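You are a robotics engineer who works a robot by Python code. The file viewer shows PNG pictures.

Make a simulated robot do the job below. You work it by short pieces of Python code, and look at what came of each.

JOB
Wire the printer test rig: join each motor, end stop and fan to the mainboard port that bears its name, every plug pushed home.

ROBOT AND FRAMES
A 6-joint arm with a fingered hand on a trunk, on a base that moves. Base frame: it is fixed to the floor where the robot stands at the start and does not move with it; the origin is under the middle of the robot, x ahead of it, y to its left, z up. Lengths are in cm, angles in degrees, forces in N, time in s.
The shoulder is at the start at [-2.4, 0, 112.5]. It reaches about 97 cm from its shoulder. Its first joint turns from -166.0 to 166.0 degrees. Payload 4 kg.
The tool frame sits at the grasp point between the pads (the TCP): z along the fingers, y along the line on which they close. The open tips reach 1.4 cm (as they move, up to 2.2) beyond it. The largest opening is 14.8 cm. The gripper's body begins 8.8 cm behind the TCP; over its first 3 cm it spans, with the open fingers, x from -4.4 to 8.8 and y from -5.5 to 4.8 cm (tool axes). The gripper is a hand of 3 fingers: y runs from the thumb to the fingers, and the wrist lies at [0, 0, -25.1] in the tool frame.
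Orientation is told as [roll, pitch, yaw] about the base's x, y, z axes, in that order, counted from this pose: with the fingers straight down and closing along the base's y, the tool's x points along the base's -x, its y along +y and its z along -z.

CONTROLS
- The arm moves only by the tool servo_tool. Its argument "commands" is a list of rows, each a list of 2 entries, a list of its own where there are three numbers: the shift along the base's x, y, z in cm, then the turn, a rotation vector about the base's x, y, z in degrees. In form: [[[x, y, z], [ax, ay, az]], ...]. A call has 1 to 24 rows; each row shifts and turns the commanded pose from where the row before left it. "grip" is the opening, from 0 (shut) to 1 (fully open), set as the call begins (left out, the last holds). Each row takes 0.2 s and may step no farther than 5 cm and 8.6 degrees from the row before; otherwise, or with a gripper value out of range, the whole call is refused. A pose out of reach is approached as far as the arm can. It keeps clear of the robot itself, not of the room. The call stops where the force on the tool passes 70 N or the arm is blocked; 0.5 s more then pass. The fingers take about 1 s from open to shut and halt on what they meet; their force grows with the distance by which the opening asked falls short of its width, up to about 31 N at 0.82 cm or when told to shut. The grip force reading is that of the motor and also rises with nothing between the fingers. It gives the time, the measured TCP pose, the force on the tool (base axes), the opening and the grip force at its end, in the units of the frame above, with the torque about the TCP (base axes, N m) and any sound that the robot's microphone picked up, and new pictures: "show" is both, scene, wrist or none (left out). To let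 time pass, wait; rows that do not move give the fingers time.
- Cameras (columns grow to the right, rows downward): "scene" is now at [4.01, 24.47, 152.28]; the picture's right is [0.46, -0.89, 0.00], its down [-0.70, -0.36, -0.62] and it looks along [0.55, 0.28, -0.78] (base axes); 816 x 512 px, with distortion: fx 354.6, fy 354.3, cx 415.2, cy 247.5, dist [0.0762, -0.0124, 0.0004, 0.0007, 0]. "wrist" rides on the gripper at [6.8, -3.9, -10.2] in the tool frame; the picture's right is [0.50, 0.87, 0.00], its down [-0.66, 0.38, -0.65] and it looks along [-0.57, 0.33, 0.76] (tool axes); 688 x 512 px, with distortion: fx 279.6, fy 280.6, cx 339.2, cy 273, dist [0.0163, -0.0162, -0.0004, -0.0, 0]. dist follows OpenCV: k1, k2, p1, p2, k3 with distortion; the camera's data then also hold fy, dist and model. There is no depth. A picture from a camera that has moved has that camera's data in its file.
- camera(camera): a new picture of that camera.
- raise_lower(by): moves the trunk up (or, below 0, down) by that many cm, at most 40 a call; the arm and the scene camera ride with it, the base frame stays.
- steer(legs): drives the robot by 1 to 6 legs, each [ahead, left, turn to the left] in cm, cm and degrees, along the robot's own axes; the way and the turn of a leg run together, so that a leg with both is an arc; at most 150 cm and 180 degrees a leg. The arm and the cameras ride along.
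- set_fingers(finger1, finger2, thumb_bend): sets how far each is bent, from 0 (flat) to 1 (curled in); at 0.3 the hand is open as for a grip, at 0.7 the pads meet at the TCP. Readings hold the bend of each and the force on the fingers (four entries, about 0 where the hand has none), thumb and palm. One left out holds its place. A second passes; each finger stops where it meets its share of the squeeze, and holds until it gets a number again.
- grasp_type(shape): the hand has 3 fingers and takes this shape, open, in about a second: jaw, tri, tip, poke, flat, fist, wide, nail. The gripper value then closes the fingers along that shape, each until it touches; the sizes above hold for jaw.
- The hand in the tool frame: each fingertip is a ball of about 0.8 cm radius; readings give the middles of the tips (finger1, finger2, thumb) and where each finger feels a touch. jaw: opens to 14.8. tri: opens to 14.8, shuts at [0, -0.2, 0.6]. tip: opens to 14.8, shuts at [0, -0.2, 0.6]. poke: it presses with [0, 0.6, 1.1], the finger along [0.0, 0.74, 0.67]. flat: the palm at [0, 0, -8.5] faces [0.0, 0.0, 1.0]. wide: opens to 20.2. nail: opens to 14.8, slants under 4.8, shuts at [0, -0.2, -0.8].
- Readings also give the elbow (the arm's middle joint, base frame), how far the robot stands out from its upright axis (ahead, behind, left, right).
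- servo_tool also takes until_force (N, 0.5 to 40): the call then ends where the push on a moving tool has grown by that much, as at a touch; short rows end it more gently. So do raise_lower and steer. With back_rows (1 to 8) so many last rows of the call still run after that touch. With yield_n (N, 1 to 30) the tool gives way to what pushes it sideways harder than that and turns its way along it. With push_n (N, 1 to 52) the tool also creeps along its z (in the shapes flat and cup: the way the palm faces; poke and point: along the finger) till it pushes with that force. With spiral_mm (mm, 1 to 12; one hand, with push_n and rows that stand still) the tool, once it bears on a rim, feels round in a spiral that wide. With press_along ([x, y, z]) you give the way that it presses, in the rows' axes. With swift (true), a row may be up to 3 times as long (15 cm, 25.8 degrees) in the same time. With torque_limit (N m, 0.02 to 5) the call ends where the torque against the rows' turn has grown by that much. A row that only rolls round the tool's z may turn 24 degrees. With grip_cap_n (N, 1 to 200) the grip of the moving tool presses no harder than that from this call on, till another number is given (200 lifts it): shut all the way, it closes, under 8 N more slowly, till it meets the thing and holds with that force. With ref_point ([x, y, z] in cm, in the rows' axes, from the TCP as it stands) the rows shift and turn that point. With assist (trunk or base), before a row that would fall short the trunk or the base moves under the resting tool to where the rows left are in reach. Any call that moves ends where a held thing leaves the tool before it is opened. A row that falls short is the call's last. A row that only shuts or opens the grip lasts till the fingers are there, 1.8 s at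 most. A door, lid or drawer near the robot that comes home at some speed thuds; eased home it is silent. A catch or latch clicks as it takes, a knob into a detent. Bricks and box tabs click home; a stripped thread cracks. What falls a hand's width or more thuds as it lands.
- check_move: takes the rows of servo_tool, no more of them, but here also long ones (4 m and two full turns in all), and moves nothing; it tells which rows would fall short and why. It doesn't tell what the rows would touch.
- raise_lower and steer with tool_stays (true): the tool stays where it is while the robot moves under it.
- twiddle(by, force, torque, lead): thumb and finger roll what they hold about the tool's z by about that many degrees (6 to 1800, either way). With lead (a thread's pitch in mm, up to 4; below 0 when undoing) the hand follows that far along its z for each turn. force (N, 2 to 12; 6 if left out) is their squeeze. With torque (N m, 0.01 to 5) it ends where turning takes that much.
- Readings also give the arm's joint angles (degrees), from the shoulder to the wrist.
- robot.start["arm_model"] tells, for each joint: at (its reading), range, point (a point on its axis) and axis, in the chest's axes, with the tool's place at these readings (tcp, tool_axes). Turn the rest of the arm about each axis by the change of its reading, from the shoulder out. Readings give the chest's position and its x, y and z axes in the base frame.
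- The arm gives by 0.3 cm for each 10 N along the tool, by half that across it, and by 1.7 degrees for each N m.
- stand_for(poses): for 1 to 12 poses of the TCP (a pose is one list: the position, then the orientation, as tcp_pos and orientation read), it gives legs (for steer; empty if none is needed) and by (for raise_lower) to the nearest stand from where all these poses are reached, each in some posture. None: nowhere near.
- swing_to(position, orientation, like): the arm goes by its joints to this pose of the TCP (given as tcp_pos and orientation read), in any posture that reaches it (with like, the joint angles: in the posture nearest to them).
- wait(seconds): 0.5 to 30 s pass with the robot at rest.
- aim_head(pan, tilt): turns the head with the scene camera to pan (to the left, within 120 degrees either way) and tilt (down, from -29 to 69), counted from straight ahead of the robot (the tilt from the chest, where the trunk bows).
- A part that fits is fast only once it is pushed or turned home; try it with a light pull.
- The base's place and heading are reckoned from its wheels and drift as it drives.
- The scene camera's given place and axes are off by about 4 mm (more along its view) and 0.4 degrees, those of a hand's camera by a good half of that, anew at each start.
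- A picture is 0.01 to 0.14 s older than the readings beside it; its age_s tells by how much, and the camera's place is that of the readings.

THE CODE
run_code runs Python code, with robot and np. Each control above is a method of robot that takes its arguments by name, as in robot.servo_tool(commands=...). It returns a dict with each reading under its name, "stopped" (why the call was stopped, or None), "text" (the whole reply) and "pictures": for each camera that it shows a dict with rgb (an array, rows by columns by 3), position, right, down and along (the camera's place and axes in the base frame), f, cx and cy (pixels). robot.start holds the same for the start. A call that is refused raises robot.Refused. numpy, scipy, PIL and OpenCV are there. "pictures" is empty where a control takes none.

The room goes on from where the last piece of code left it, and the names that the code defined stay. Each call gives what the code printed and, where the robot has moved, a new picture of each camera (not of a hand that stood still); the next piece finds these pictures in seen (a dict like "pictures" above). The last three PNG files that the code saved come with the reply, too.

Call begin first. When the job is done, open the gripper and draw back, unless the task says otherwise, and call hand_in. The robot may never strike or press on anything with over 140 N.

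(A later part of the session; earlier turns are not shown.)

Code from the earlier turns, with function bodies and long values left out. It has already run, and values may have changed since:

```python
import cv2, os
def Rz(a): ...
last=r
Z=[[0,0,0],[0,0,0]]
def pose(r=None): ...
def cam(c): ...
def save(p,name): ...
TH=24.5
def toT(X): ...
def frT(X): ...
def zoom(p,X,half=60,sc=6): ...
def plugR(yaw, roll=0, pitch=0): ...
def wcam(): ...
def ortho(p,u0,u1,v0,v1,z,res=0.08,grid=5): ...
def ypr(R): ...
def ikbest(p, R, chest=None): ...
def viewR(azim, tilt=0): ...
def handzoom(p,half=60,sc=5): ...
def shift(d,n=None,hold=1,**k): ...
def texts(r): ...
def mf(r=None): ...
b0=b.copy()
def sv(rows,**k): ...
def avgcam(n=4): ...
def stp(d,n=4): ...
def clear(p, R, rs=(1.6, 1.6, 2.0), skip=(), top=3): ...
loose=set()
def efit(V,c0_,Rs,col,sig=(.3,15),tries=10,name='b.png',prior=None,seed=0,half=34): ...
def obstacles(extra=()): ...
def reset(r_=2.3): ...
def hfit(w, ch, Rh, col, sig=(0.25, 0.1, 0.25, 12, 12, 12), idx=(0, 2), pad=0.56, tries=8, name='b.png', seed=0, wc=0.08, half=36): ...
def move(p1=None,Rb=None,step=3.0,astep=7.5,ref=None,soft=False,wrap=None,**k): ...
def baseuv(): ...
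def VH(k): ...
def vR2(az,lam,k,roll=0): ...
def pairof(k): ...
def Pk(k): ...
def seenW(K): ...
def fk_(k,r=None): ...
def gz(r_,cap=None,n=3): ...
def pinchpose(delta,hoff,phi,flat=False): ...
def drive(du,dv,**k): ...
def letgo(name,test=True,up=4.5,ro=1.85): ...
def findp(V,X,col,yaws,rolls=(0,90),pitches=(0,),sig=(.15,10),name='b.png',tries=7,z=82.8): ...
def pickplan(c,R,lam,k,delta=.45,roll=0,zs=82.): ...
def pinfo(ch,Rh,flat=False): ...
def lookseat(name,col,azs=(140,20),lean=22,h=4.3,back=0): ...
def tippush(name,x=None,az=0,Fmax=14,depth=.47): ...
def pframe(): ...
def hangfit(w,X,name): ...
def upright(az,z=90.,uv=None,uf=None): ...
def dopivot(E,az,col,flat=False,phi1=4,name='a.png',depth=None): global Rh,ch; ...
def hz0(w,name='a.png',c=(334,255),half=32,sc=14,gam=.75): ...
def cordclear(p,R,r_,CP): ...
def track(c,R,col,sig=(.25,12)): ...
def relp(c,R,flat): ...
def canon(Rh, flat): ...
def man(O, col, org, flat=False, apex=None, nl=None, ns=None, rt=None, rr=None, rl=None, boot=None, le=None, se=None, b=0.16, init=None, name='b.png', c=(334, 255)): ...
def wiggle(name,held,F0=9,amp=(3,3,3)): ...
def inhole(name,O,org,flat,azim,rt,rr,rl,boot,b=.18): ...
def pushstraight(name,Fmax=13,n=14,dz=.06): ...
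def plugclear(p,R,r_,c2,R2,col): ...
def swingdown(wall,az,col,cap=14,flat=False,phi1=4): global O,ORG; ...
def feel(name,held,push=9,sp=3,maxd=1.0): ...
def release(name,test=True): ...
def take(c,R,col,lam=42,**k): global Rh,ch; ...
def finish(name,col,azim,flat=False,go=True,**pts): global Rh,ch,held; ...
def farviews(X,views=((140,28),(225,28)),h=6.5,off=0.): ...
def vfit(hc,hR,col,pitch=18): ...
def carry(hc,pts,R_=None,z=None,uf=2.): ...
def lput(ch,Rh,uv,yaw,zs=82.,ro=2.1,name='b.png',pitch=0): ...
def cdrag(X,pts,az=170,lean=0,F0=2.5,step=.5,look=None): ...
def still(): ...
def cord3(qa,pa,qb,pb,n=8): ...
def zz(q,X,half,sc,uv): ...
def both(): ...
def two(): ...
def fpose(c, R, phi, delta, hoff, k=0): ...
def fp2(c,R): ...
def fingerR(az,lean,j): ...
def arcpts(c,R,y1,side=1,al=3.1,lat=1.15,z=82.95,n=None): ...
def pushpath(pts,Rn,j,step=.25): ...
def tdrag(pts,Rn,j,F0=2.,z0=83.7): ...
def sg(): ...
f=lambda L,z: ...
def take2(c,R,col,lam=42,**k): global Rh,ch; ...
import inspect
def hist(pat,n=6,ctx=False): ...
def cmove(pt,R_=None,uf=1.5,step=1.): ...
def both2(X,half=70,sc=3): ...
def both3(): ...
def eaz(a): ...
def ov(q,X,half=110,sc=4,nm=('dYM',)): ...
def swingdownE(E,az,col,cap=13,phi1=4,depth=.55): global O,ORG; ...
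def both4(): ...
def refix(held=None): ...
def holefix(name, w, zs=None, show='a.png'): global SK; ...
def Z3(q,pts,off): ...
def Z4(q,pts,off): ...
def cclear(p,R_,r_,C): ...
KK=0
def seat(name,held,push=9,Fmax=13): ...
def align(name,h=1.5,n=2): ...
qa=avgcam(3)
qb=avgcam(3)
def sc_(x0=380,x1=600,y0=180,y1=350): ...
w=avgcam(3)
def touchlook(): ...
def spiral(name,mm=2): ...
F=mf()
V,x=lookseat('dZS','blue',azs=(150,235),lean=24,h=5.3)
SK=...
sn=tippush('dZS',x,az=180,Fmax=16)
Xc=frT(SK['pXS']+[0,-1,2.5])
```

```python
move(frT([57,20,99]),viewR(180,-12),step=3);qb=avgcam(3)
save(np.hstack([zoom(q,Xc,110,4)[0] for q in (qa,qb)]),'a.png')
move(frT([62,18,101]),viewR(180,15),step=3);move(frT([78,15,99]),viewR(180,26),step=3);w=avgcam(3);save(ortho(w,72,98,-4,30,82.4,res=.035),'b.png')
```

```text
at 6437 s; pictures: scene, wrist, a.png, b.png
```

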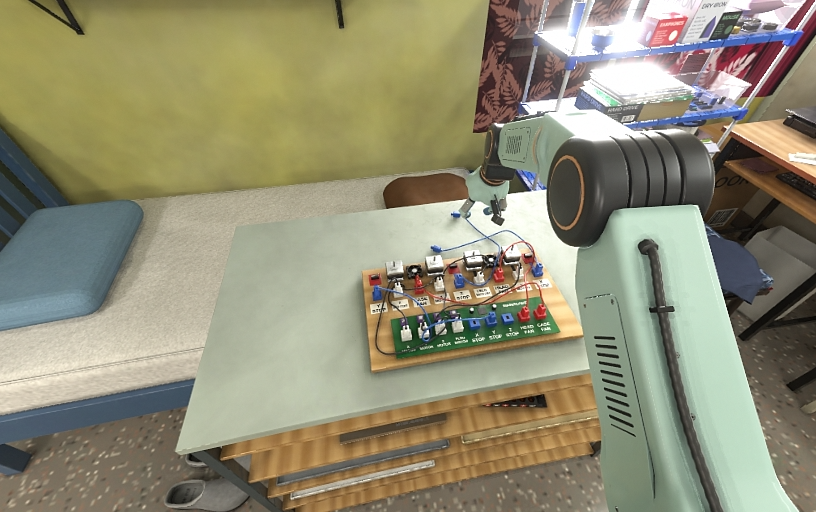

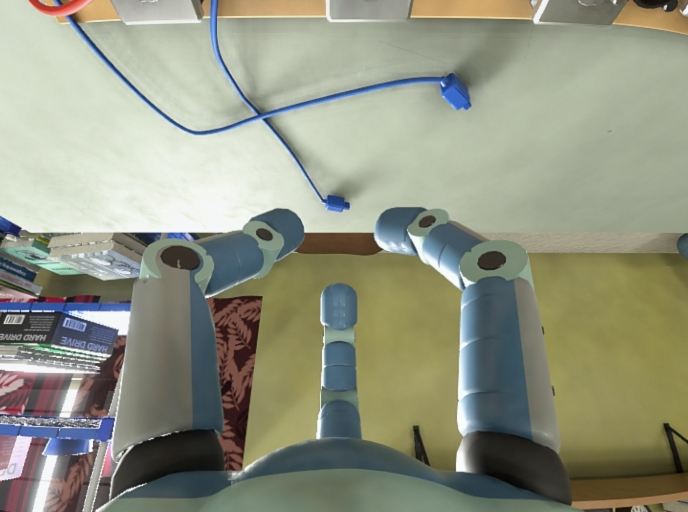

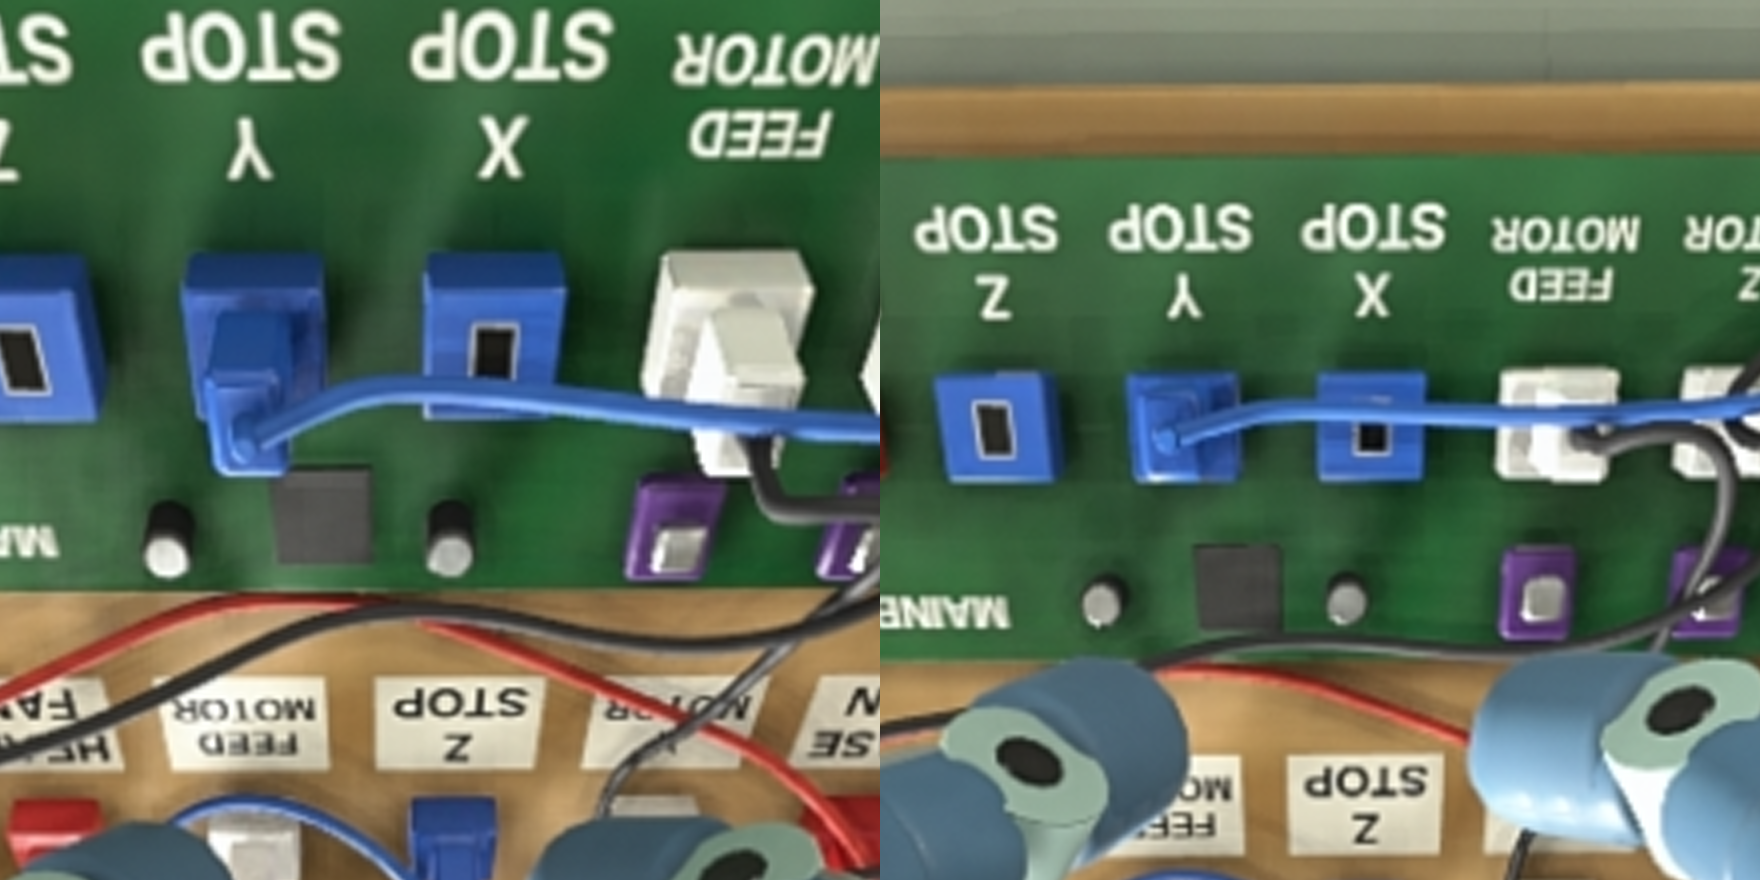

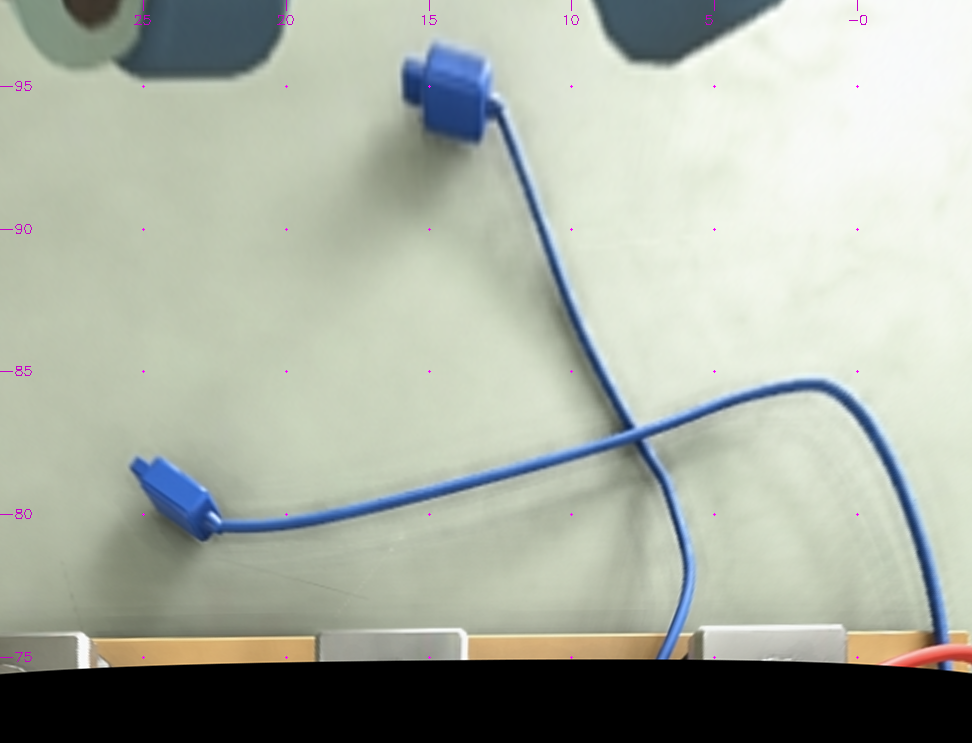

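```python
X=frT([80.5,23.7,82.8]);move(frT([78,22,97]),viewR(180,26),step=3);V=farviews(X,views=((175,28),(235,28)),h=6.5,off=.5);print(len(V))
P1=findp(V,X,'blue',(50,),rolls=(0,),name='b.png')
for lam in (36,40): p_,R_=pickplan(*P1,lam,0);print(lam,ikbest(p_,R_),clear(p_,R_,(2.15,)*3))
save(np.hstack([ortho(q,72,86,14,30,83.85,res=.025,grid=1) for q in V]),'a.png');print([b for b in obstacles() if b[0] in ('board','dFMmotor','dZSstop')])
```

```text
2
efit [(-134, [80.09, 23.46, 82.82], [55.0, 0.0, 2.0]), (-133, [80.08, 23.45, 82.82], [55.0, 0.0, 1.0]), (-131, [80.09, 23.45, 82.8], [54.0, -0.0, -1.0])]
36 (array([  9.,  67.,   0.,  49.,  46.,  49., -32.]), True) [(-0.51, 'dZSstop', 'th7'), (-0.42, 'board', 'th3'), (-0.08, 'table', 'f20')]
40 (array([ 10.,  67.,   0.,  51.,  53.,  49., -38.]), True) [(-0.78, 'dZSstop', 'th7'), (-0.59, 'board', 'th5'), (-0.11, 'table', 'f20')]
[('board', np.float64(47.04999999999998), np.float64(75.59999999999998), np.float64(-3.1999999999999877), np.float64(44.70000000000002), 82.3, 83.8), ('dZSstop', np.float64(70.02), np.float64(73.52), np.float64(19.290000000000013), np.float64(22.290000000000013), 83.8, 85.4), ('dFMmotor', np.float64(69.72), np.float64(73.82), np.float64(13.540000000000017), np.float64(17.640000000000015), 83.8, 87.4)]
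at 6442 s; pictures: scene, wrist, b.png, a.png
```

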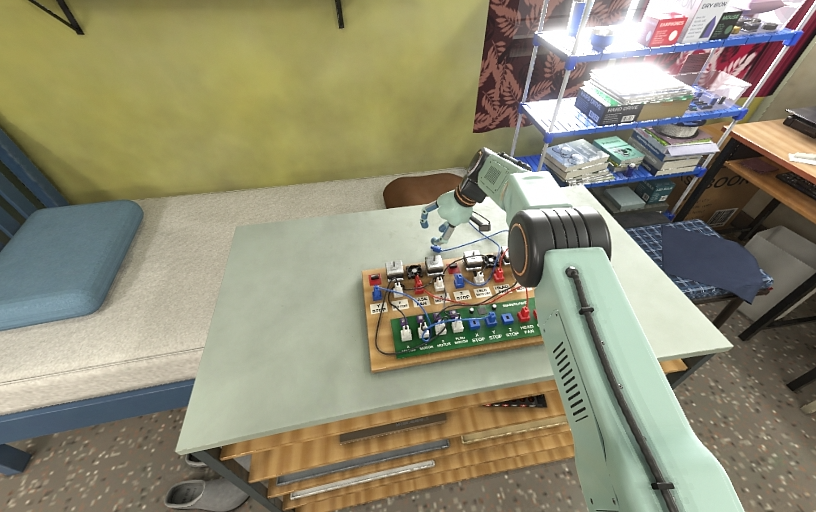

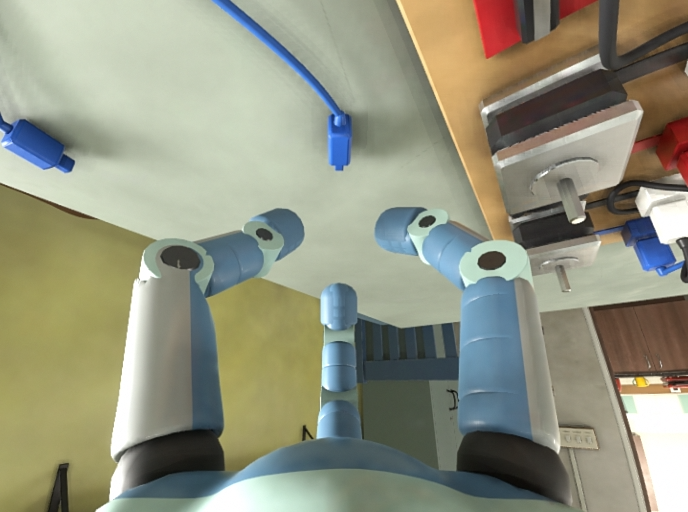

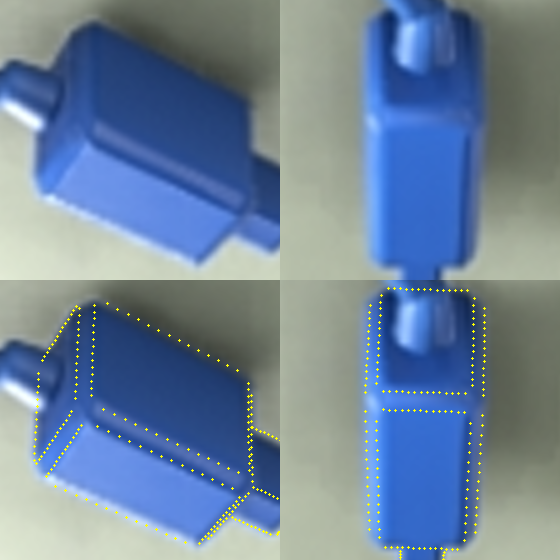

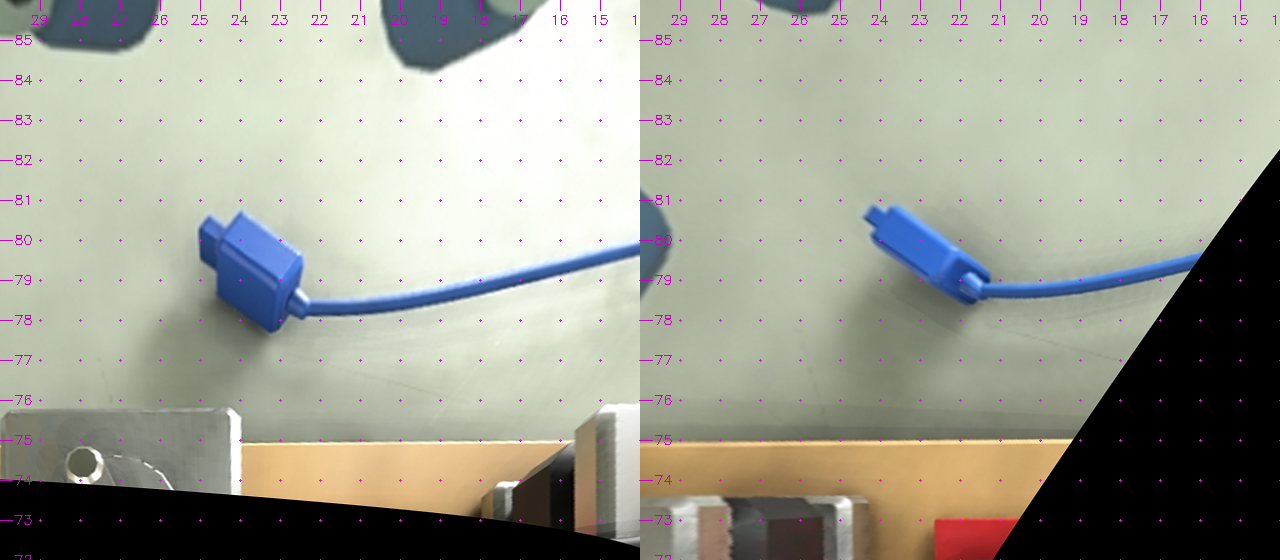

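```python
c,R=P1
for lam in (28,32,36):
  for dy in (0,12,22):
    p_,R_=pickplan(c,Rz(dy)@R,lam,0);print(lam,dy,ikbest(p_,R_),clear(p_,R_,(2.15,)*3,skip=('table',),top=3))
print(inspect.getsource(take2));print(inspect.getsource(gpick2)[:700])
```

```text
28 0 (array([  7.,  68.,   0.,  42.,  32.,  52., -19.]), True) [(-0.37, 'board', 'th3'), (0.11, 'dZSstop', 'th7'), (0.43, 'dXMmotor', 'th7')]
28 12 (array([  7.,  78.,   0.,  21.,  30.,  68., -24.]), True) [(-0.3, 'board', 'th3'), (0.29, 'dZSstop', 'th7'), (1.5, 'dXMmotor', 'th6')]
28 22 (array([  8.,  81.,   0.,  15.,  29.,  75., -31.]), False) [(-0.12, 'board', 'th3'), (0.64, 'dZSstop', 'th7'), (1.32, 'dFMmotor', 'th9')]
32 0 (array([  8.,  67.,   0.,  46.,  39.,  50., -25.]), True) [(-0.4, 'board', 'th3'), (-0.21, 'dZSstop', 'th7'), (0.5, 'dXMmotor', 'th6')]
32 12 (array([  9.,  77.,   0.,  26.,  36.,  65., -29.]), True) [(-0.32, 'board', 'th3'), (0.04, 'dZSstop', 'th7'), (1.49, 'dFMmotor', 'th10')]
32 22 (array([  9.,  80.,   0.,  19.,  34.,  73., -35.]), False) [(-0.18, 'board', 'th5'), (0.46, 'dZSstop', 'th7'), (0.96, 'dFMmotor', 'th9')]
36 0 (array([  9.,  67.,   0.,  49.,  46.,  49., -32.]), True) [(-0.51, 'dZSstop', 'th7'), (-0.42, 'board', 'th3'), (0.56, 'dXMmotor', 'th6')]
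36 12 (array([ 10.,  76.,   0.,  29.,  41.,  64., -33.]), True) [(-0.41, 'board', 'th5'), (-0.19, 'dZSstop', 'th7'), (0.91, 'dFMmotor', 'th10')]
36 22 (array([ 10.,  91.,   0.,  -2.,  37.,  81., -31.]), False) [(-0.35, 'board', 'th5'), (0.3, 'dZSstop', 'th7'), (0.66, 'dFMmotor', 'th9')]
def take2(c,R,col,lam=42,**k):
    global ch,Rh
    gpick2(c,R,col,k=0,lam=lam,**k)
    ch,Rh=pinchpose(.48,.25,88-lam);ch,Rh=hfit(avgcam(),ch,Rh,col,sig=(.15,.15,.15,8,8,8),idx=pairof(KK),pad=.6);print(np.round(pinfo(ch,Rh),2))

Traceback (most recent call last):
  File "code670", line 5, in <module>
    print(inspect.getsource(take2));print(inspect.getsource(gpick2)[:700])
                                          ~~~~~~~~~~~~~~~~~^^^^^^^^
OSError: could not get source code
at 6442 s; pictures: none, as the robot has not moved
```

```python
take2(c,plugR(TH+55),'blue',lam=28,hz=1.08,zs=82.02,delta=.4,r0=2.0);still()
```

```text
clear [(-0.09, 'board', 'th3'), (0.35, 'table', 'f20'), (0.46, 'dZSstop', 'th7')]
recen [0.07 0.04] -2.1 -56.3
Traceback (most recent call last):
  File "code671", line 1, in <module>
    take2(c,plugR(TH+55),'blue',lam=28,hz=1.08,zs=82.02,delta=.4,r0=2.0);still()
    ~~~~~^^^^^^^^^^^^^^^^^^^^^^^^^^^^^^^^^^^^^^^^^^^^^^^^^^^^^^^^^^^^^^^
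  File "code567", line 4, in take2
    gpick2(c,R,col,k=0,lam=lam,**k)
    ~~~~~~^^^^^^^^^^^^^^^^^^^^^^^^^
  File "code59", line 2, in mf
    def mf(r=None): return toT((r or last)['mean force'])
                               ~~~~~~~~~~~^^^^^^^^^^^^^^
KeyError: 'mean force'
at 6454 s; pictures: scene, wrist
```

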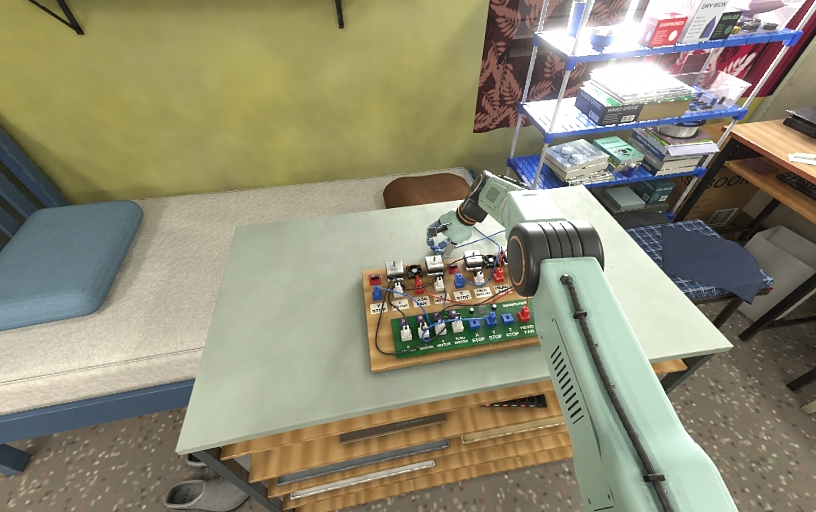

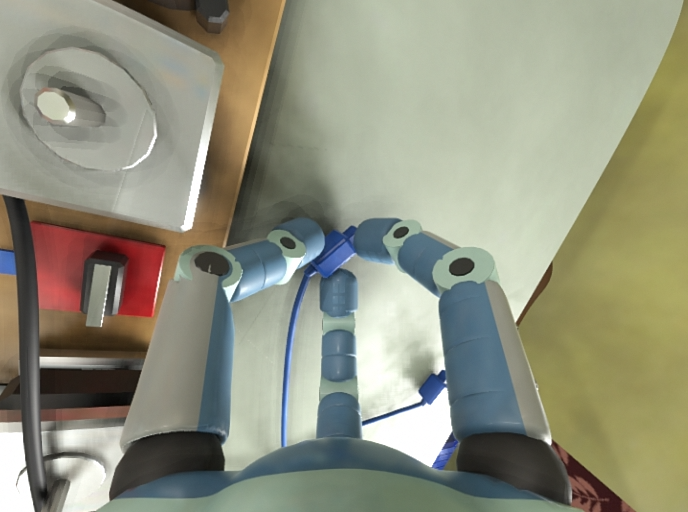

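```python
print(last['stopped'],texts(last));still();fk_(0);print(toT(seenW(Pk(0))).round(2));save(handzoom(wcam(),50,7),'a.png')
```

```text
stopped in row 2: the held thing left the tool; the commanded pose is now the measured one ['stopped in row 2: the held thing left the tool; the commanded pose is now the measured one']
[80.1 23.4 84.2] [ 0.2  0.4 -0.1] [0.0, 0.1, 0.0, 0.0, 0.1, 0.0] [  7.  69.   0.  41.  32.  53. -19.]
tips [[1.68, 0.01, 0.58], [-0.92, 1.36, 0.54], [-0.84, -1.55, 0.63]] touch [] ff [0.0, 0.1, 0.1] gf 0.1 F [ 0.2  0.4 -0.1]
[79.74 23.04 83.21]
at 6455 s; pictures: scene, wrist, a.png
```

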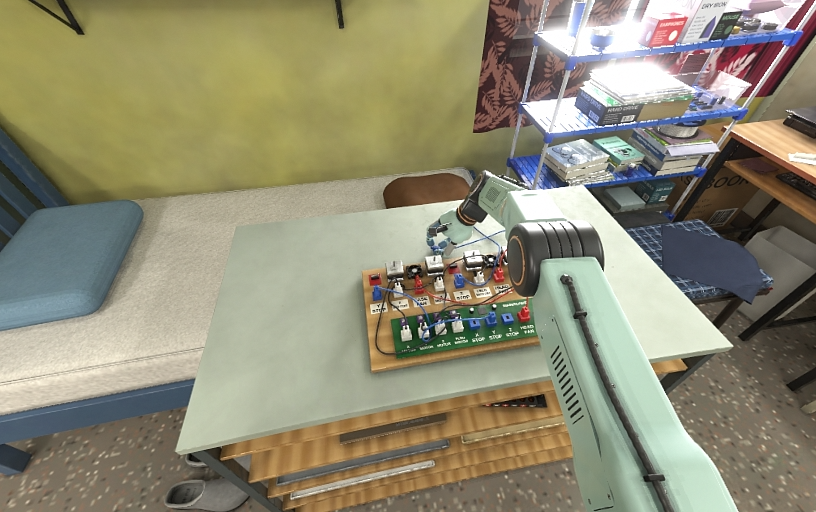

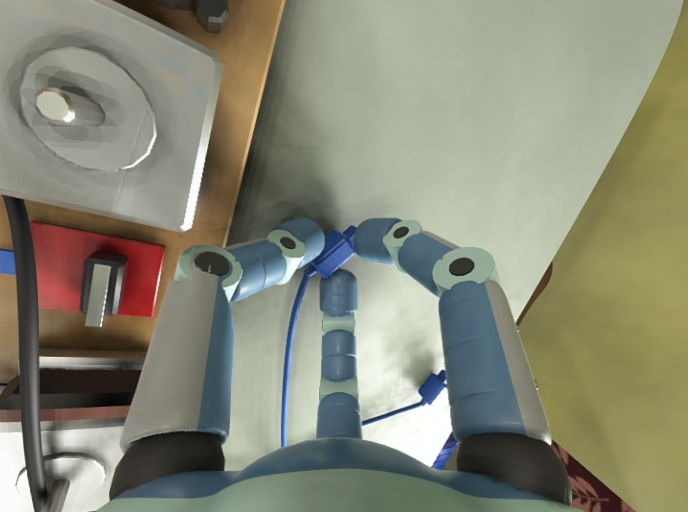

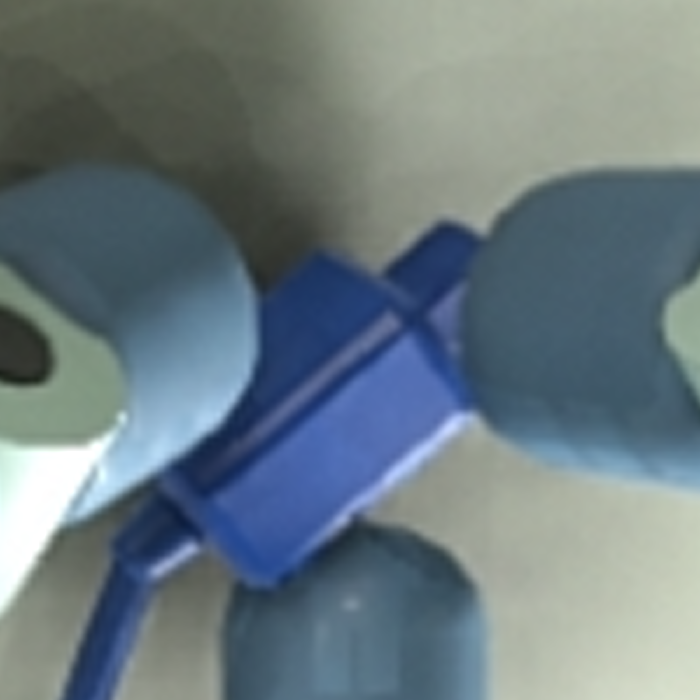

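```python
shift([0,0,-.08],n=1,hold=2);sv([Z]*9,grip=0.,grip_cap_n=7);fk_(0)
r=sv([[[0,0,.1],[0,0,0]]]*6+[[[0,0,.25],[0,0,0]]]*4+[Z]*3);fk_(0);assert not r['stopped'] and min(r['finger forces'][1],r['finger forces'][4])>2
ch,Rh=pinchpose(.4,.35,60);ch,Rh=hfit(avgcam(),ch,Rh,'blue',sig=(.15,.15,.15,8,8,8),idx=pairof(KK),pad=.6,name='c.png');print(np.round(pinfo(ch,Rh),2),ypr(pose()[1]@Rh).round())
Rt=plugR(TH+35)@Rh.T;print(ikbest(frT([83.5,22.5,82.8])-Rt@ch,Rt))
```

```text
tips [[1.01, 0.07, 0.36], [-0.76, 1.22, 0.45], [-0.73, -1.14, 0.48]] touch [[0.52, 0.04, 0.85], [-0.69, 0.67, 0.52], [-0.67, -0.52, 0.57]] ff [4.4, 6.7, 6.8] gf 6.5 F [0.1 0.2 1.9]
tips [[0.98, 0.04, 0.53], [-0.76, 1.22, 0.45], [-0.73, -1.14, 0.48]] touch [[0.48, 0.09, 1.09], [-0.62, 0.58, 0.49], [-0.6, -0.58, 0.53]] ff [1.0, 5.5, 5.5] gf 5.0 F [0.4 0.1 0. ]
-20.8 {'c': [-0.61, -0.0, 1.08], 'phi': 51.6, 'yaw': -2.5, 'roll': 4.7}
-20.7 {'c': [-0.62, -0.04, 1.07], 'phi': 56.4, 'yaw': -4.2, 'roll': 5.9}
-19.6 {'c': [-0.52, -0.02, 0.99], 'phi': 53.4, 'yaw': -4.9, 'roll': 1.4}
pinch in plug [[-0.56, -1.17, 0.49], [-0.42, 1.18, 0.3]]
[ 0.49  0.4  51.59] [58. 10.  5.]
(array([  6.,  62.,   0.,  60.,  53.,  25., -24.]), True)
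at 6461 s; pictures: scene, wrist, c.png
```

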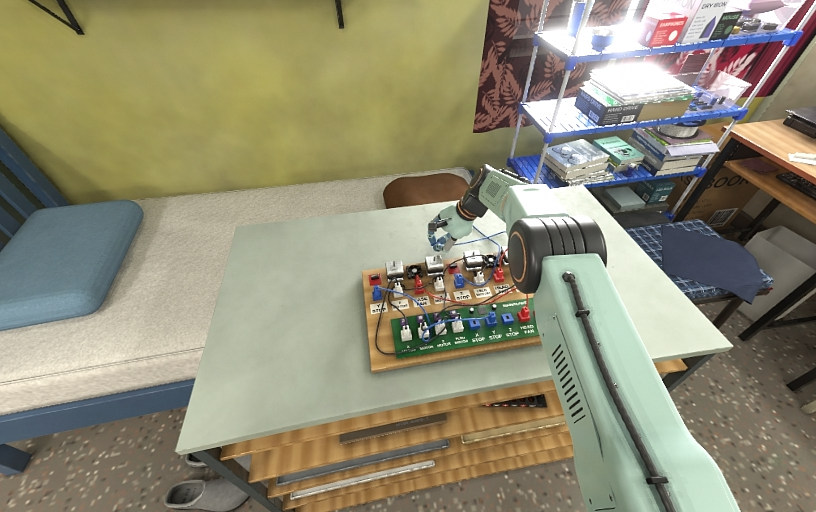

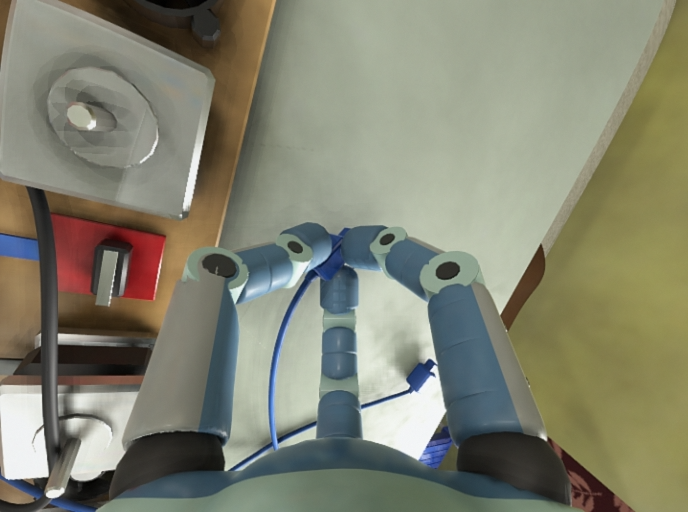

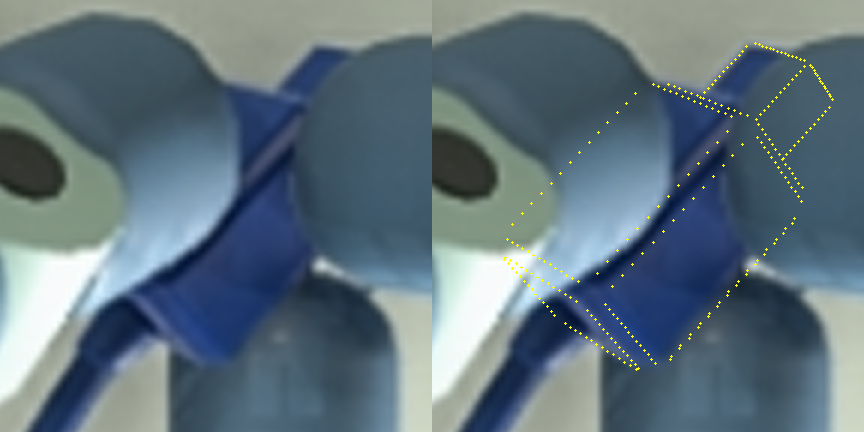

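```python
P1=lput(ch,Rh,(84,22.5),36,pitch=4,ro=1.9);shift([0,0,2],n=2);gz(2.8,200)
X=P1[0].copy();X[2]=82.8;V=farviews(X,views=((170,30),(225,32)),h=6.5,off=0.);print(len(V))
P1=findp(V,X,'blue',(36,),rolls=(0,90),name='c.png');p_,R_=pickplan(*P1,38,0);print(ikbest(p_,R_),clear(p_,R_,(2.15,)*3))
```

```text
clear [(0.05, 'table', 'th0'), (1.99, 'board', 'th7'), (2.33, 'dXMmotor', 'th10')]
down 4 [ 0.5 -0.2  1.2] [83.88 22.51 82.95] [36.  4. -0.]
2
efit [(-118, [83.71, 22.58, 82.65], [59.0, -0.0, -0.0]), (-117, [83.72, 22.58, 82.65], [60.0, -1.0, 1.0]), (-116, [83.74, 22.6, 82.63], [59.0, -1.0, 3.0])]
(array([ 10.,  81.,   0.,  19.,  41.,  63., -24.]), False) [(-0.09, 'table', 'f20'), (1.66, 'board', 'th7'), (2.64, 'dFMmotor', 'th10')]
at 6478 s; pictures: scene, wrist, b.png, c.png
```

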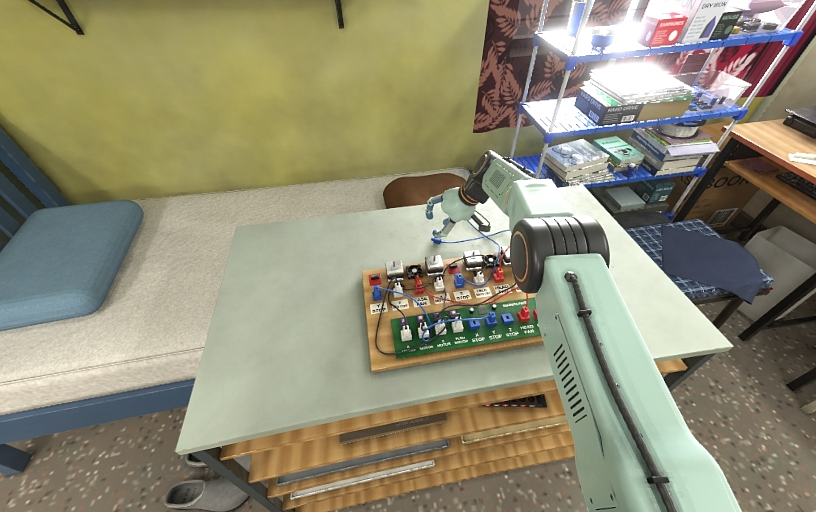

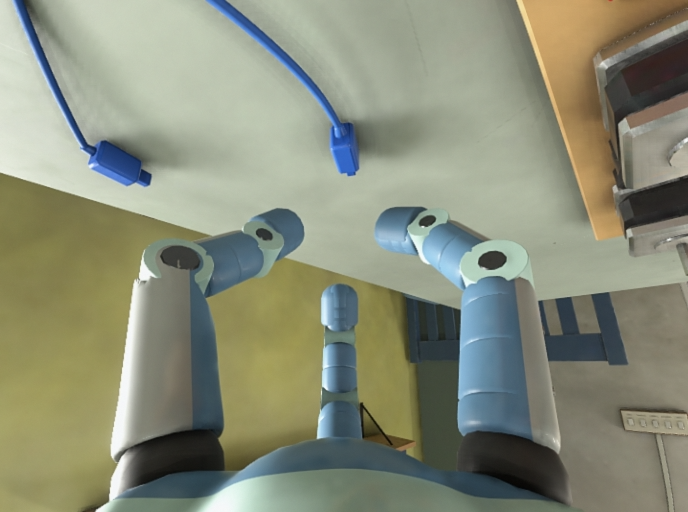

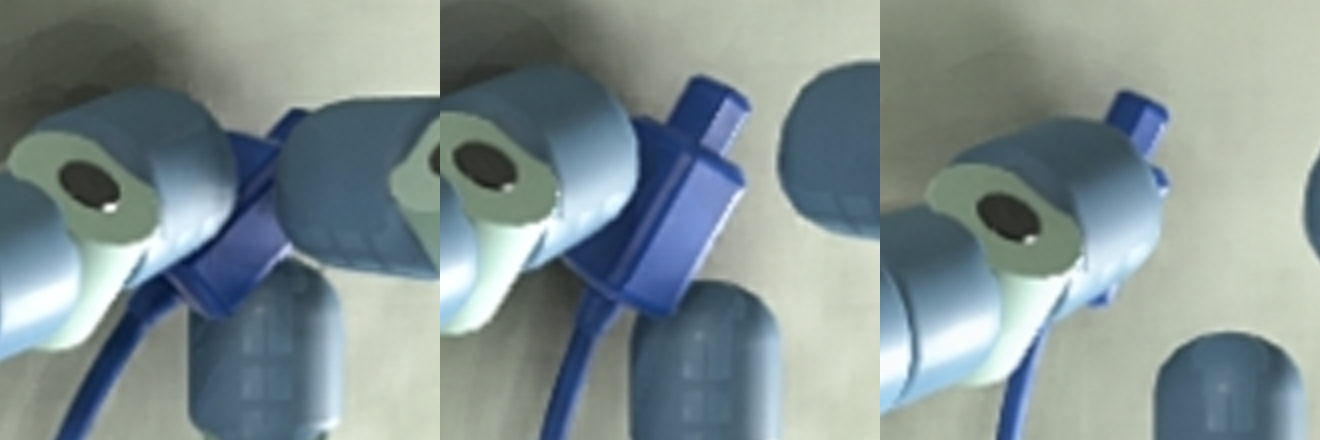

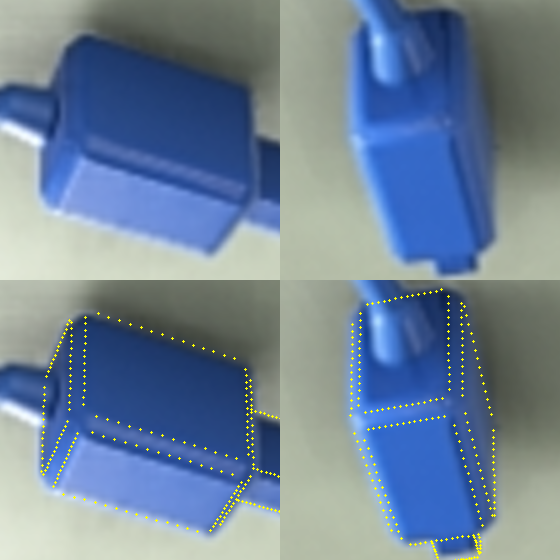

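```python
move(frT([78,20,99]),viewR(200,28),step=3);bu,bv=baseuv();drive(9.7-bu,11-bv);print(baseuv())
move(frT([58,12,99]),viewR(180,15),step=3);move(frT([55,13,96]),viewR(180,15),step=3);holefix('pZS',avgcam(2));move(frT([62,16,101]),viewR(185,18),step=3);move(frT([78,20,98]),viewR(200,28),step=3)
X=frT([83.7,22.6,82.75]);V=farviews(X,views=((180,30),(235,32)),h=6.5,off=0.);print(len(V))
P1=efit(V,X,[plugR(TH+59)],'blue',sig=(.3,6),tries=8,half=28,name='c.png');p_,R_=pickplan(*P1,38,0);print(ikbest(p_,R_),ikbest(p_+[0,0,4],R_),clear(p_,R_,(2.15,)*3))
```

```text
base [ 9.48 10.84] 24.4 None
[ 9.48 10.84]
hole pZS [53.06 13.17 85.67] score 0.94 moved [-0.16  0.18  0.  ]
2
efit [(-130, [83.55, 22.71, 82.72], [59.0, -1.0, 1.0]), (-130, [83.55, 22.7, 82.72], [59.0, -1.0, 0.0]), (-130, [83.55, 22.71, 82.71], [59.0, -1.0, 0.0])]
(array([  1.,  67.,   0.,  48.,  47.,  47., -30.]), True) (array([  1.,  63.,   0.,  51.,  46.,  48., -28.]), True) [(-0.09, 'table', 'f20'), (1.65, 'board', 'th7'), (2.62, 'dFMmotor', 'th10')]
at 6491 s; pictures: scene, wrist, c.png
```

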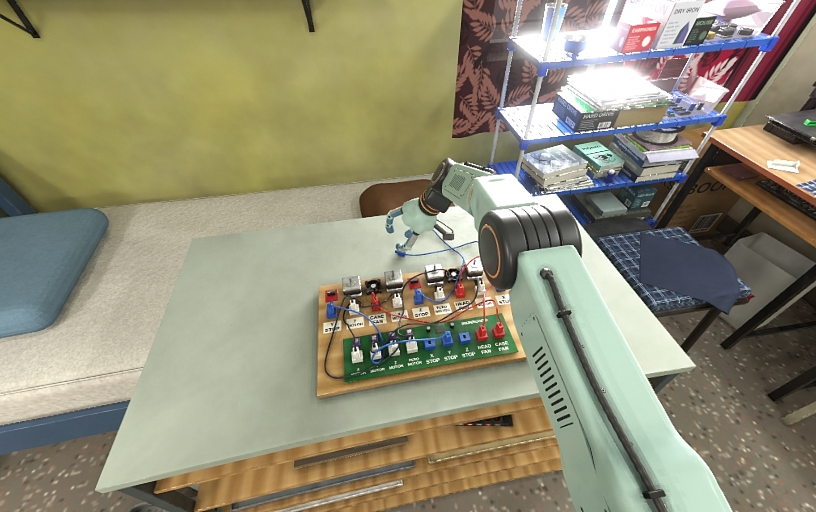

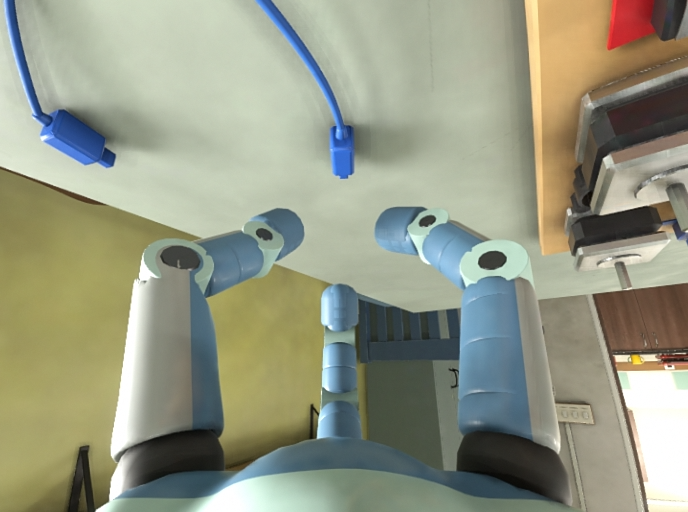

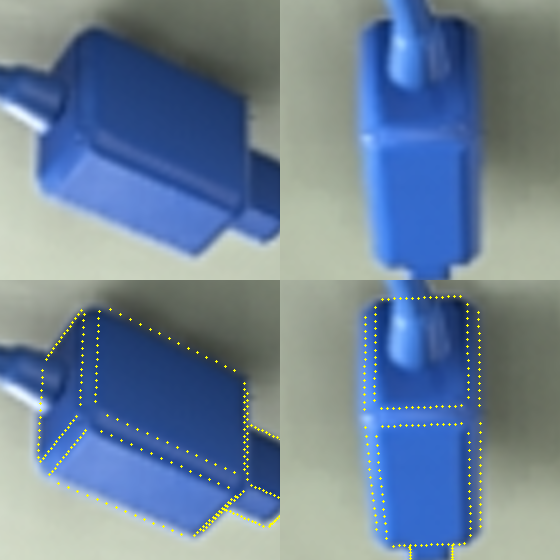

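```python
c,R=P1;take(c,plugR(TH+59),'blue',lam=38,hz=1.0,zs=81.9,delta=.5)
```

```text
clear [(0.21, 'table', 'f20'), (1.83, 'board', 'th7'), (2.65, 'dFMmotor', 'th10')]
recen [0.11 0.01] -1.0 -58.3
height 1.1 tips [[1.65, 0.0, 0.61], [-0.8, 1.53, 0.57], [-0.8, -1.39, 0.49]] touch [None, None, [-1.35, -1.29, 1.48]] ff [0.0, 0.0, 2.1] gf 0.0 F [ 0.3 -0.2  1.9]
tips [[1.21, 0.03, 0.48], [-0.68, 1.32, 0.58], [-0.61, -1.0, 0.59]] touch [[0.92, 0.13, 1.1], [-0.66, 0.75, 0.54], [-0.6, -0.5, 0.58]] ff [4.8, 6.6, 6.9] gf 7.1 F [-0.3  0.4  1.7]
tips [[1.05, -0.03, 0.48], [-0.67, 1.24, 0.57], [-0.65, -1.09, 0.56]] touch [[0.81, 0.2, 1.21], [-0.8, 0.73, 0.63], [-0.7, -0.52, 0.59]] ff [1.7, 5.7, 6.1] gf 4.7 F [-0.   0.2  0.1]
-19.9 {'c': [-0.29, 0.05, 1.18], 'phi': 49.4, 'yaw': -1.8, 'roll': 3.9}
-19.0 {'c': [-0.35, 0.04, 1.2], 'phi': 52.0, 'yaw': -1.3, 'roll': 6.6}
-18.9 {'c': [-0.32, 0.04, 1.18], 'phi': 51.5, 'yaw': -1.9, 'roll': 5.6}
pinch in plug [[-0.72, -1.15, 0.29], [-0.64, 1.18, 0.16]]
[ 0.68  0.23 49.38]
at 6512 s; pictures: scene, wrist, a.png, b.png
```

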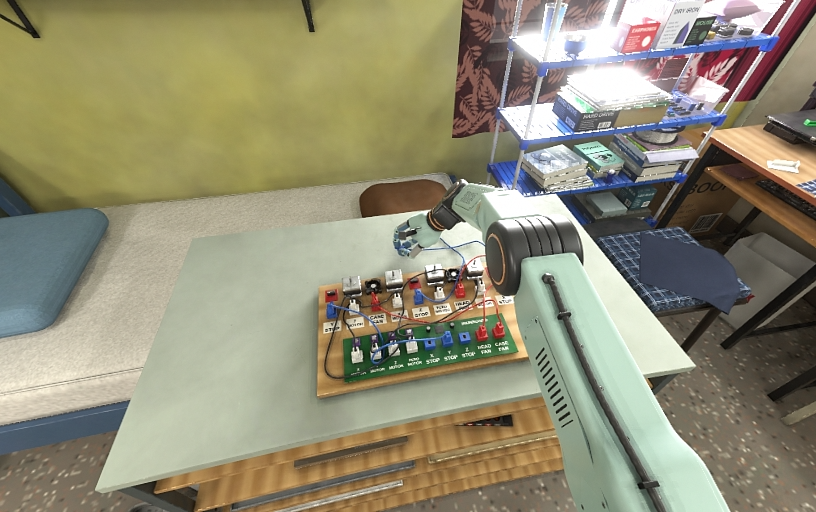

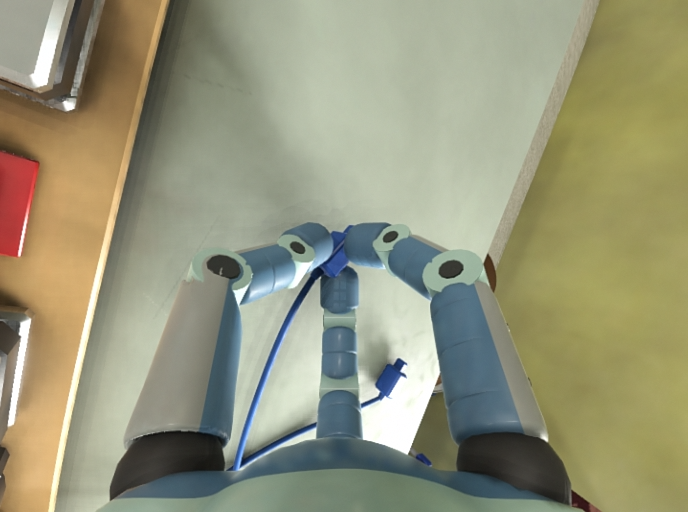

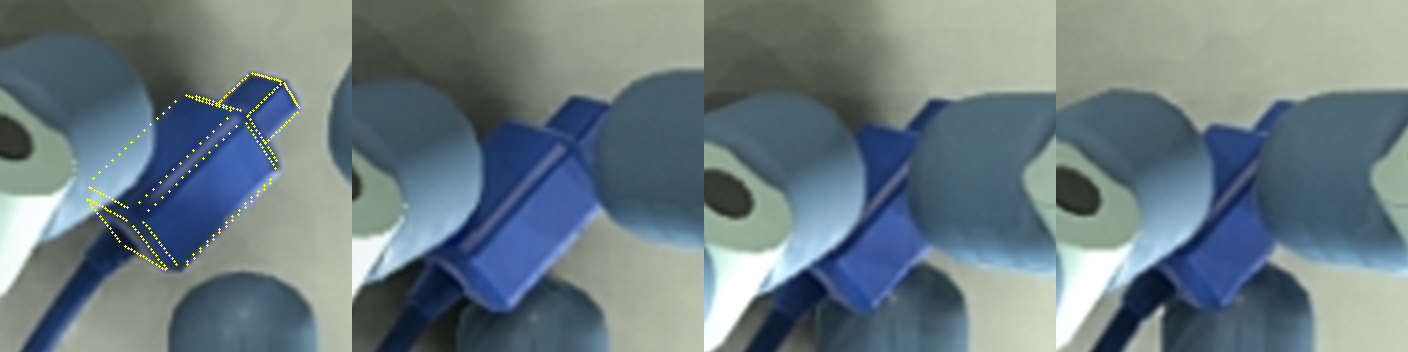

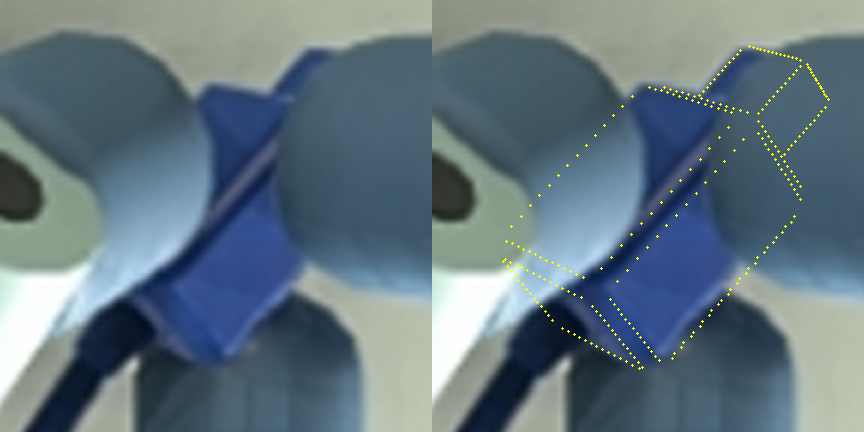

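```python
Pc,Fp=pframe();g=[]
def sc_(x0=370,x1=590,y0=130,y1=370): s=cam('scene');g.append(cv2.resize(s['rgb'][y0:y1,x0:x1],None,fx=2,fy=2,interpolation=cv2.INTER_CUBIC))
cmove((82,20,90),uf=2.);cmove((77,13,103),vR2(215,26,0),uf=2.);sc_()
cmove((69,7,115),vR2(195,14,0),uf=2.);sc_()
upright(180,114,(58,8),uf=2.);still();sc_();save(np.hstack(g),'a.png')
```

```text
(82, 20, 90) True [-0.1  0.1 -0.4] [1.1, 6.2, 0.0, 0.1, 6.3, 0.0] []
(77, 13, 103) True [-0.2  0.1 -0.1] [1.4, 6.1, 0.0, 0.0, 6.2, 0.0] []
(69, 7, 115) True [0.3 0.  0.2] [1.4, 6.2, 0.0, 0.0, 6.1, 0.0] []
[ 58.7   8.2 114.6] [-0.1  0.2 -0.3] [1.4, 6.2, 0.0, 0.1, 6.4, 0.0] [ 4. 15.  0. 86.  1. 72. 54.]
at 6535 s; pictures: scene, wrist, a.png
```

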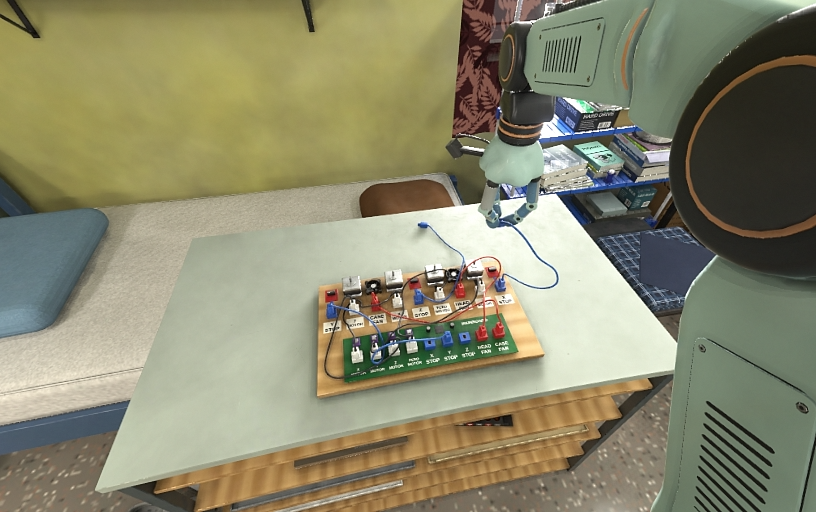

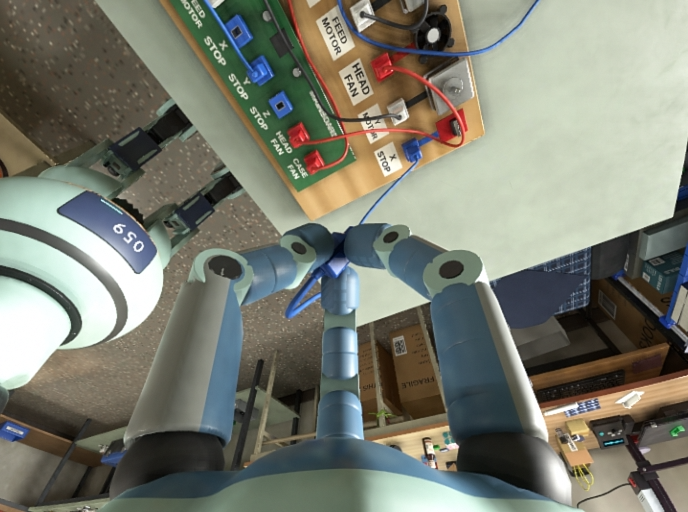

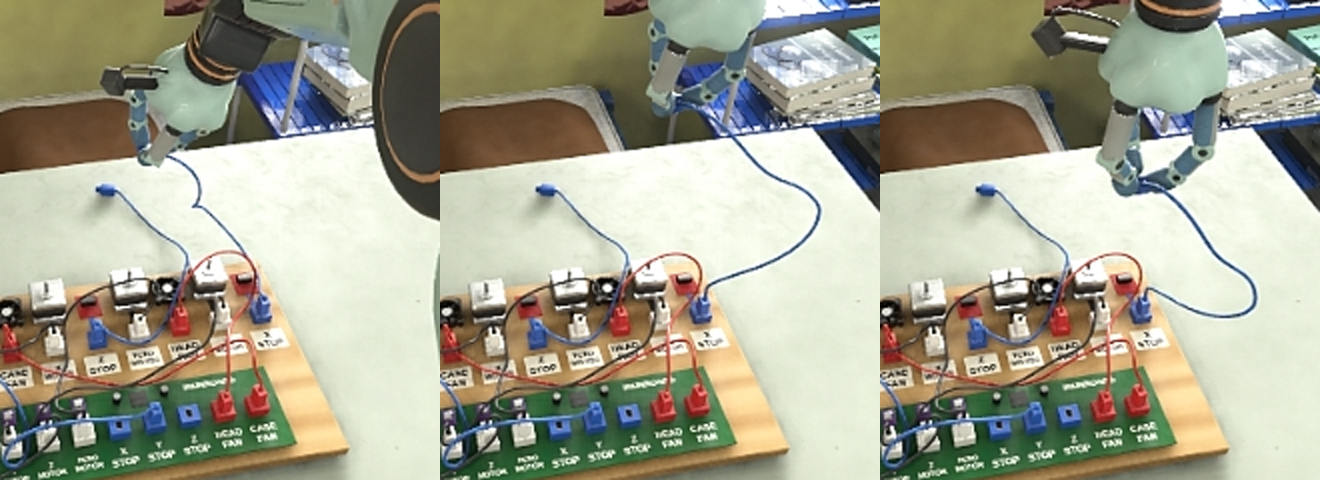

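```python
g=[];upright(180,102,(53,12),uf=2.);sc_();upright(180,93,(50.5,13.1),uf=2.);sc_();upright(180,89.5,(50,13.1),uf=2.);still();sc_();save(np.hstack(g),'a.png')
holefix('pZS',avgcam(2));fk_(0)
ch,Rh=hfit(avgcam(4),ch,Rh,'blue',sig=(.12,.1,.12,7,6,6),idx=pairof(KK),pad=.57,wc=.12);print(np.round(pinfo(ch,Rh),2))
```

```text
[50.6 13.  90.1] [-0.2 -0.1 -0.2] [3.4, 4.7, 0.0, 0.1, 5.0, 0.1] [ -1.  24.   0. 119.   6.  30.  56.]
hole pZS [53.1  13.11 85.67] score 0.95 moved [ 0.04 -0.06  0.  ]
tips [[1.21, 0.03, 0.51], [-0.52, 1.41, 0.58], [-0.57, -1.07, 0.65]] touch [[0.9, 0.32, 1.24], [-0.61, 0.7, 0.62], [-0.62, -0.45, 0.61]] ff [3.4, 4.7, 5.0] gf 5.1 F [-0.2 -0.1 -0.2]
-13.1 {'c': [-0.33, 0.12, 1.17], 'phi': 45.6, 'yaw': -4.7, 'roll': -1.8}
-12.9 {'c': [-0.35, 0.14, 1.2], 'phi': 45.7, 'yaw': -4.1, 'roll': -1.1}
-11.4 {'c': [-0.34, 0.15, 1.24], 'phi': 44.6, 'yaw': -2.5, 'roll': 0.1}
pinch in plug [[-0.65, -1.24, 0.25], [-0.43, 1.22, 0.24]]
[ 0.54  0.24 45.74]
at 6548 s; pictures: scene, wrist, a.png, b.png
```

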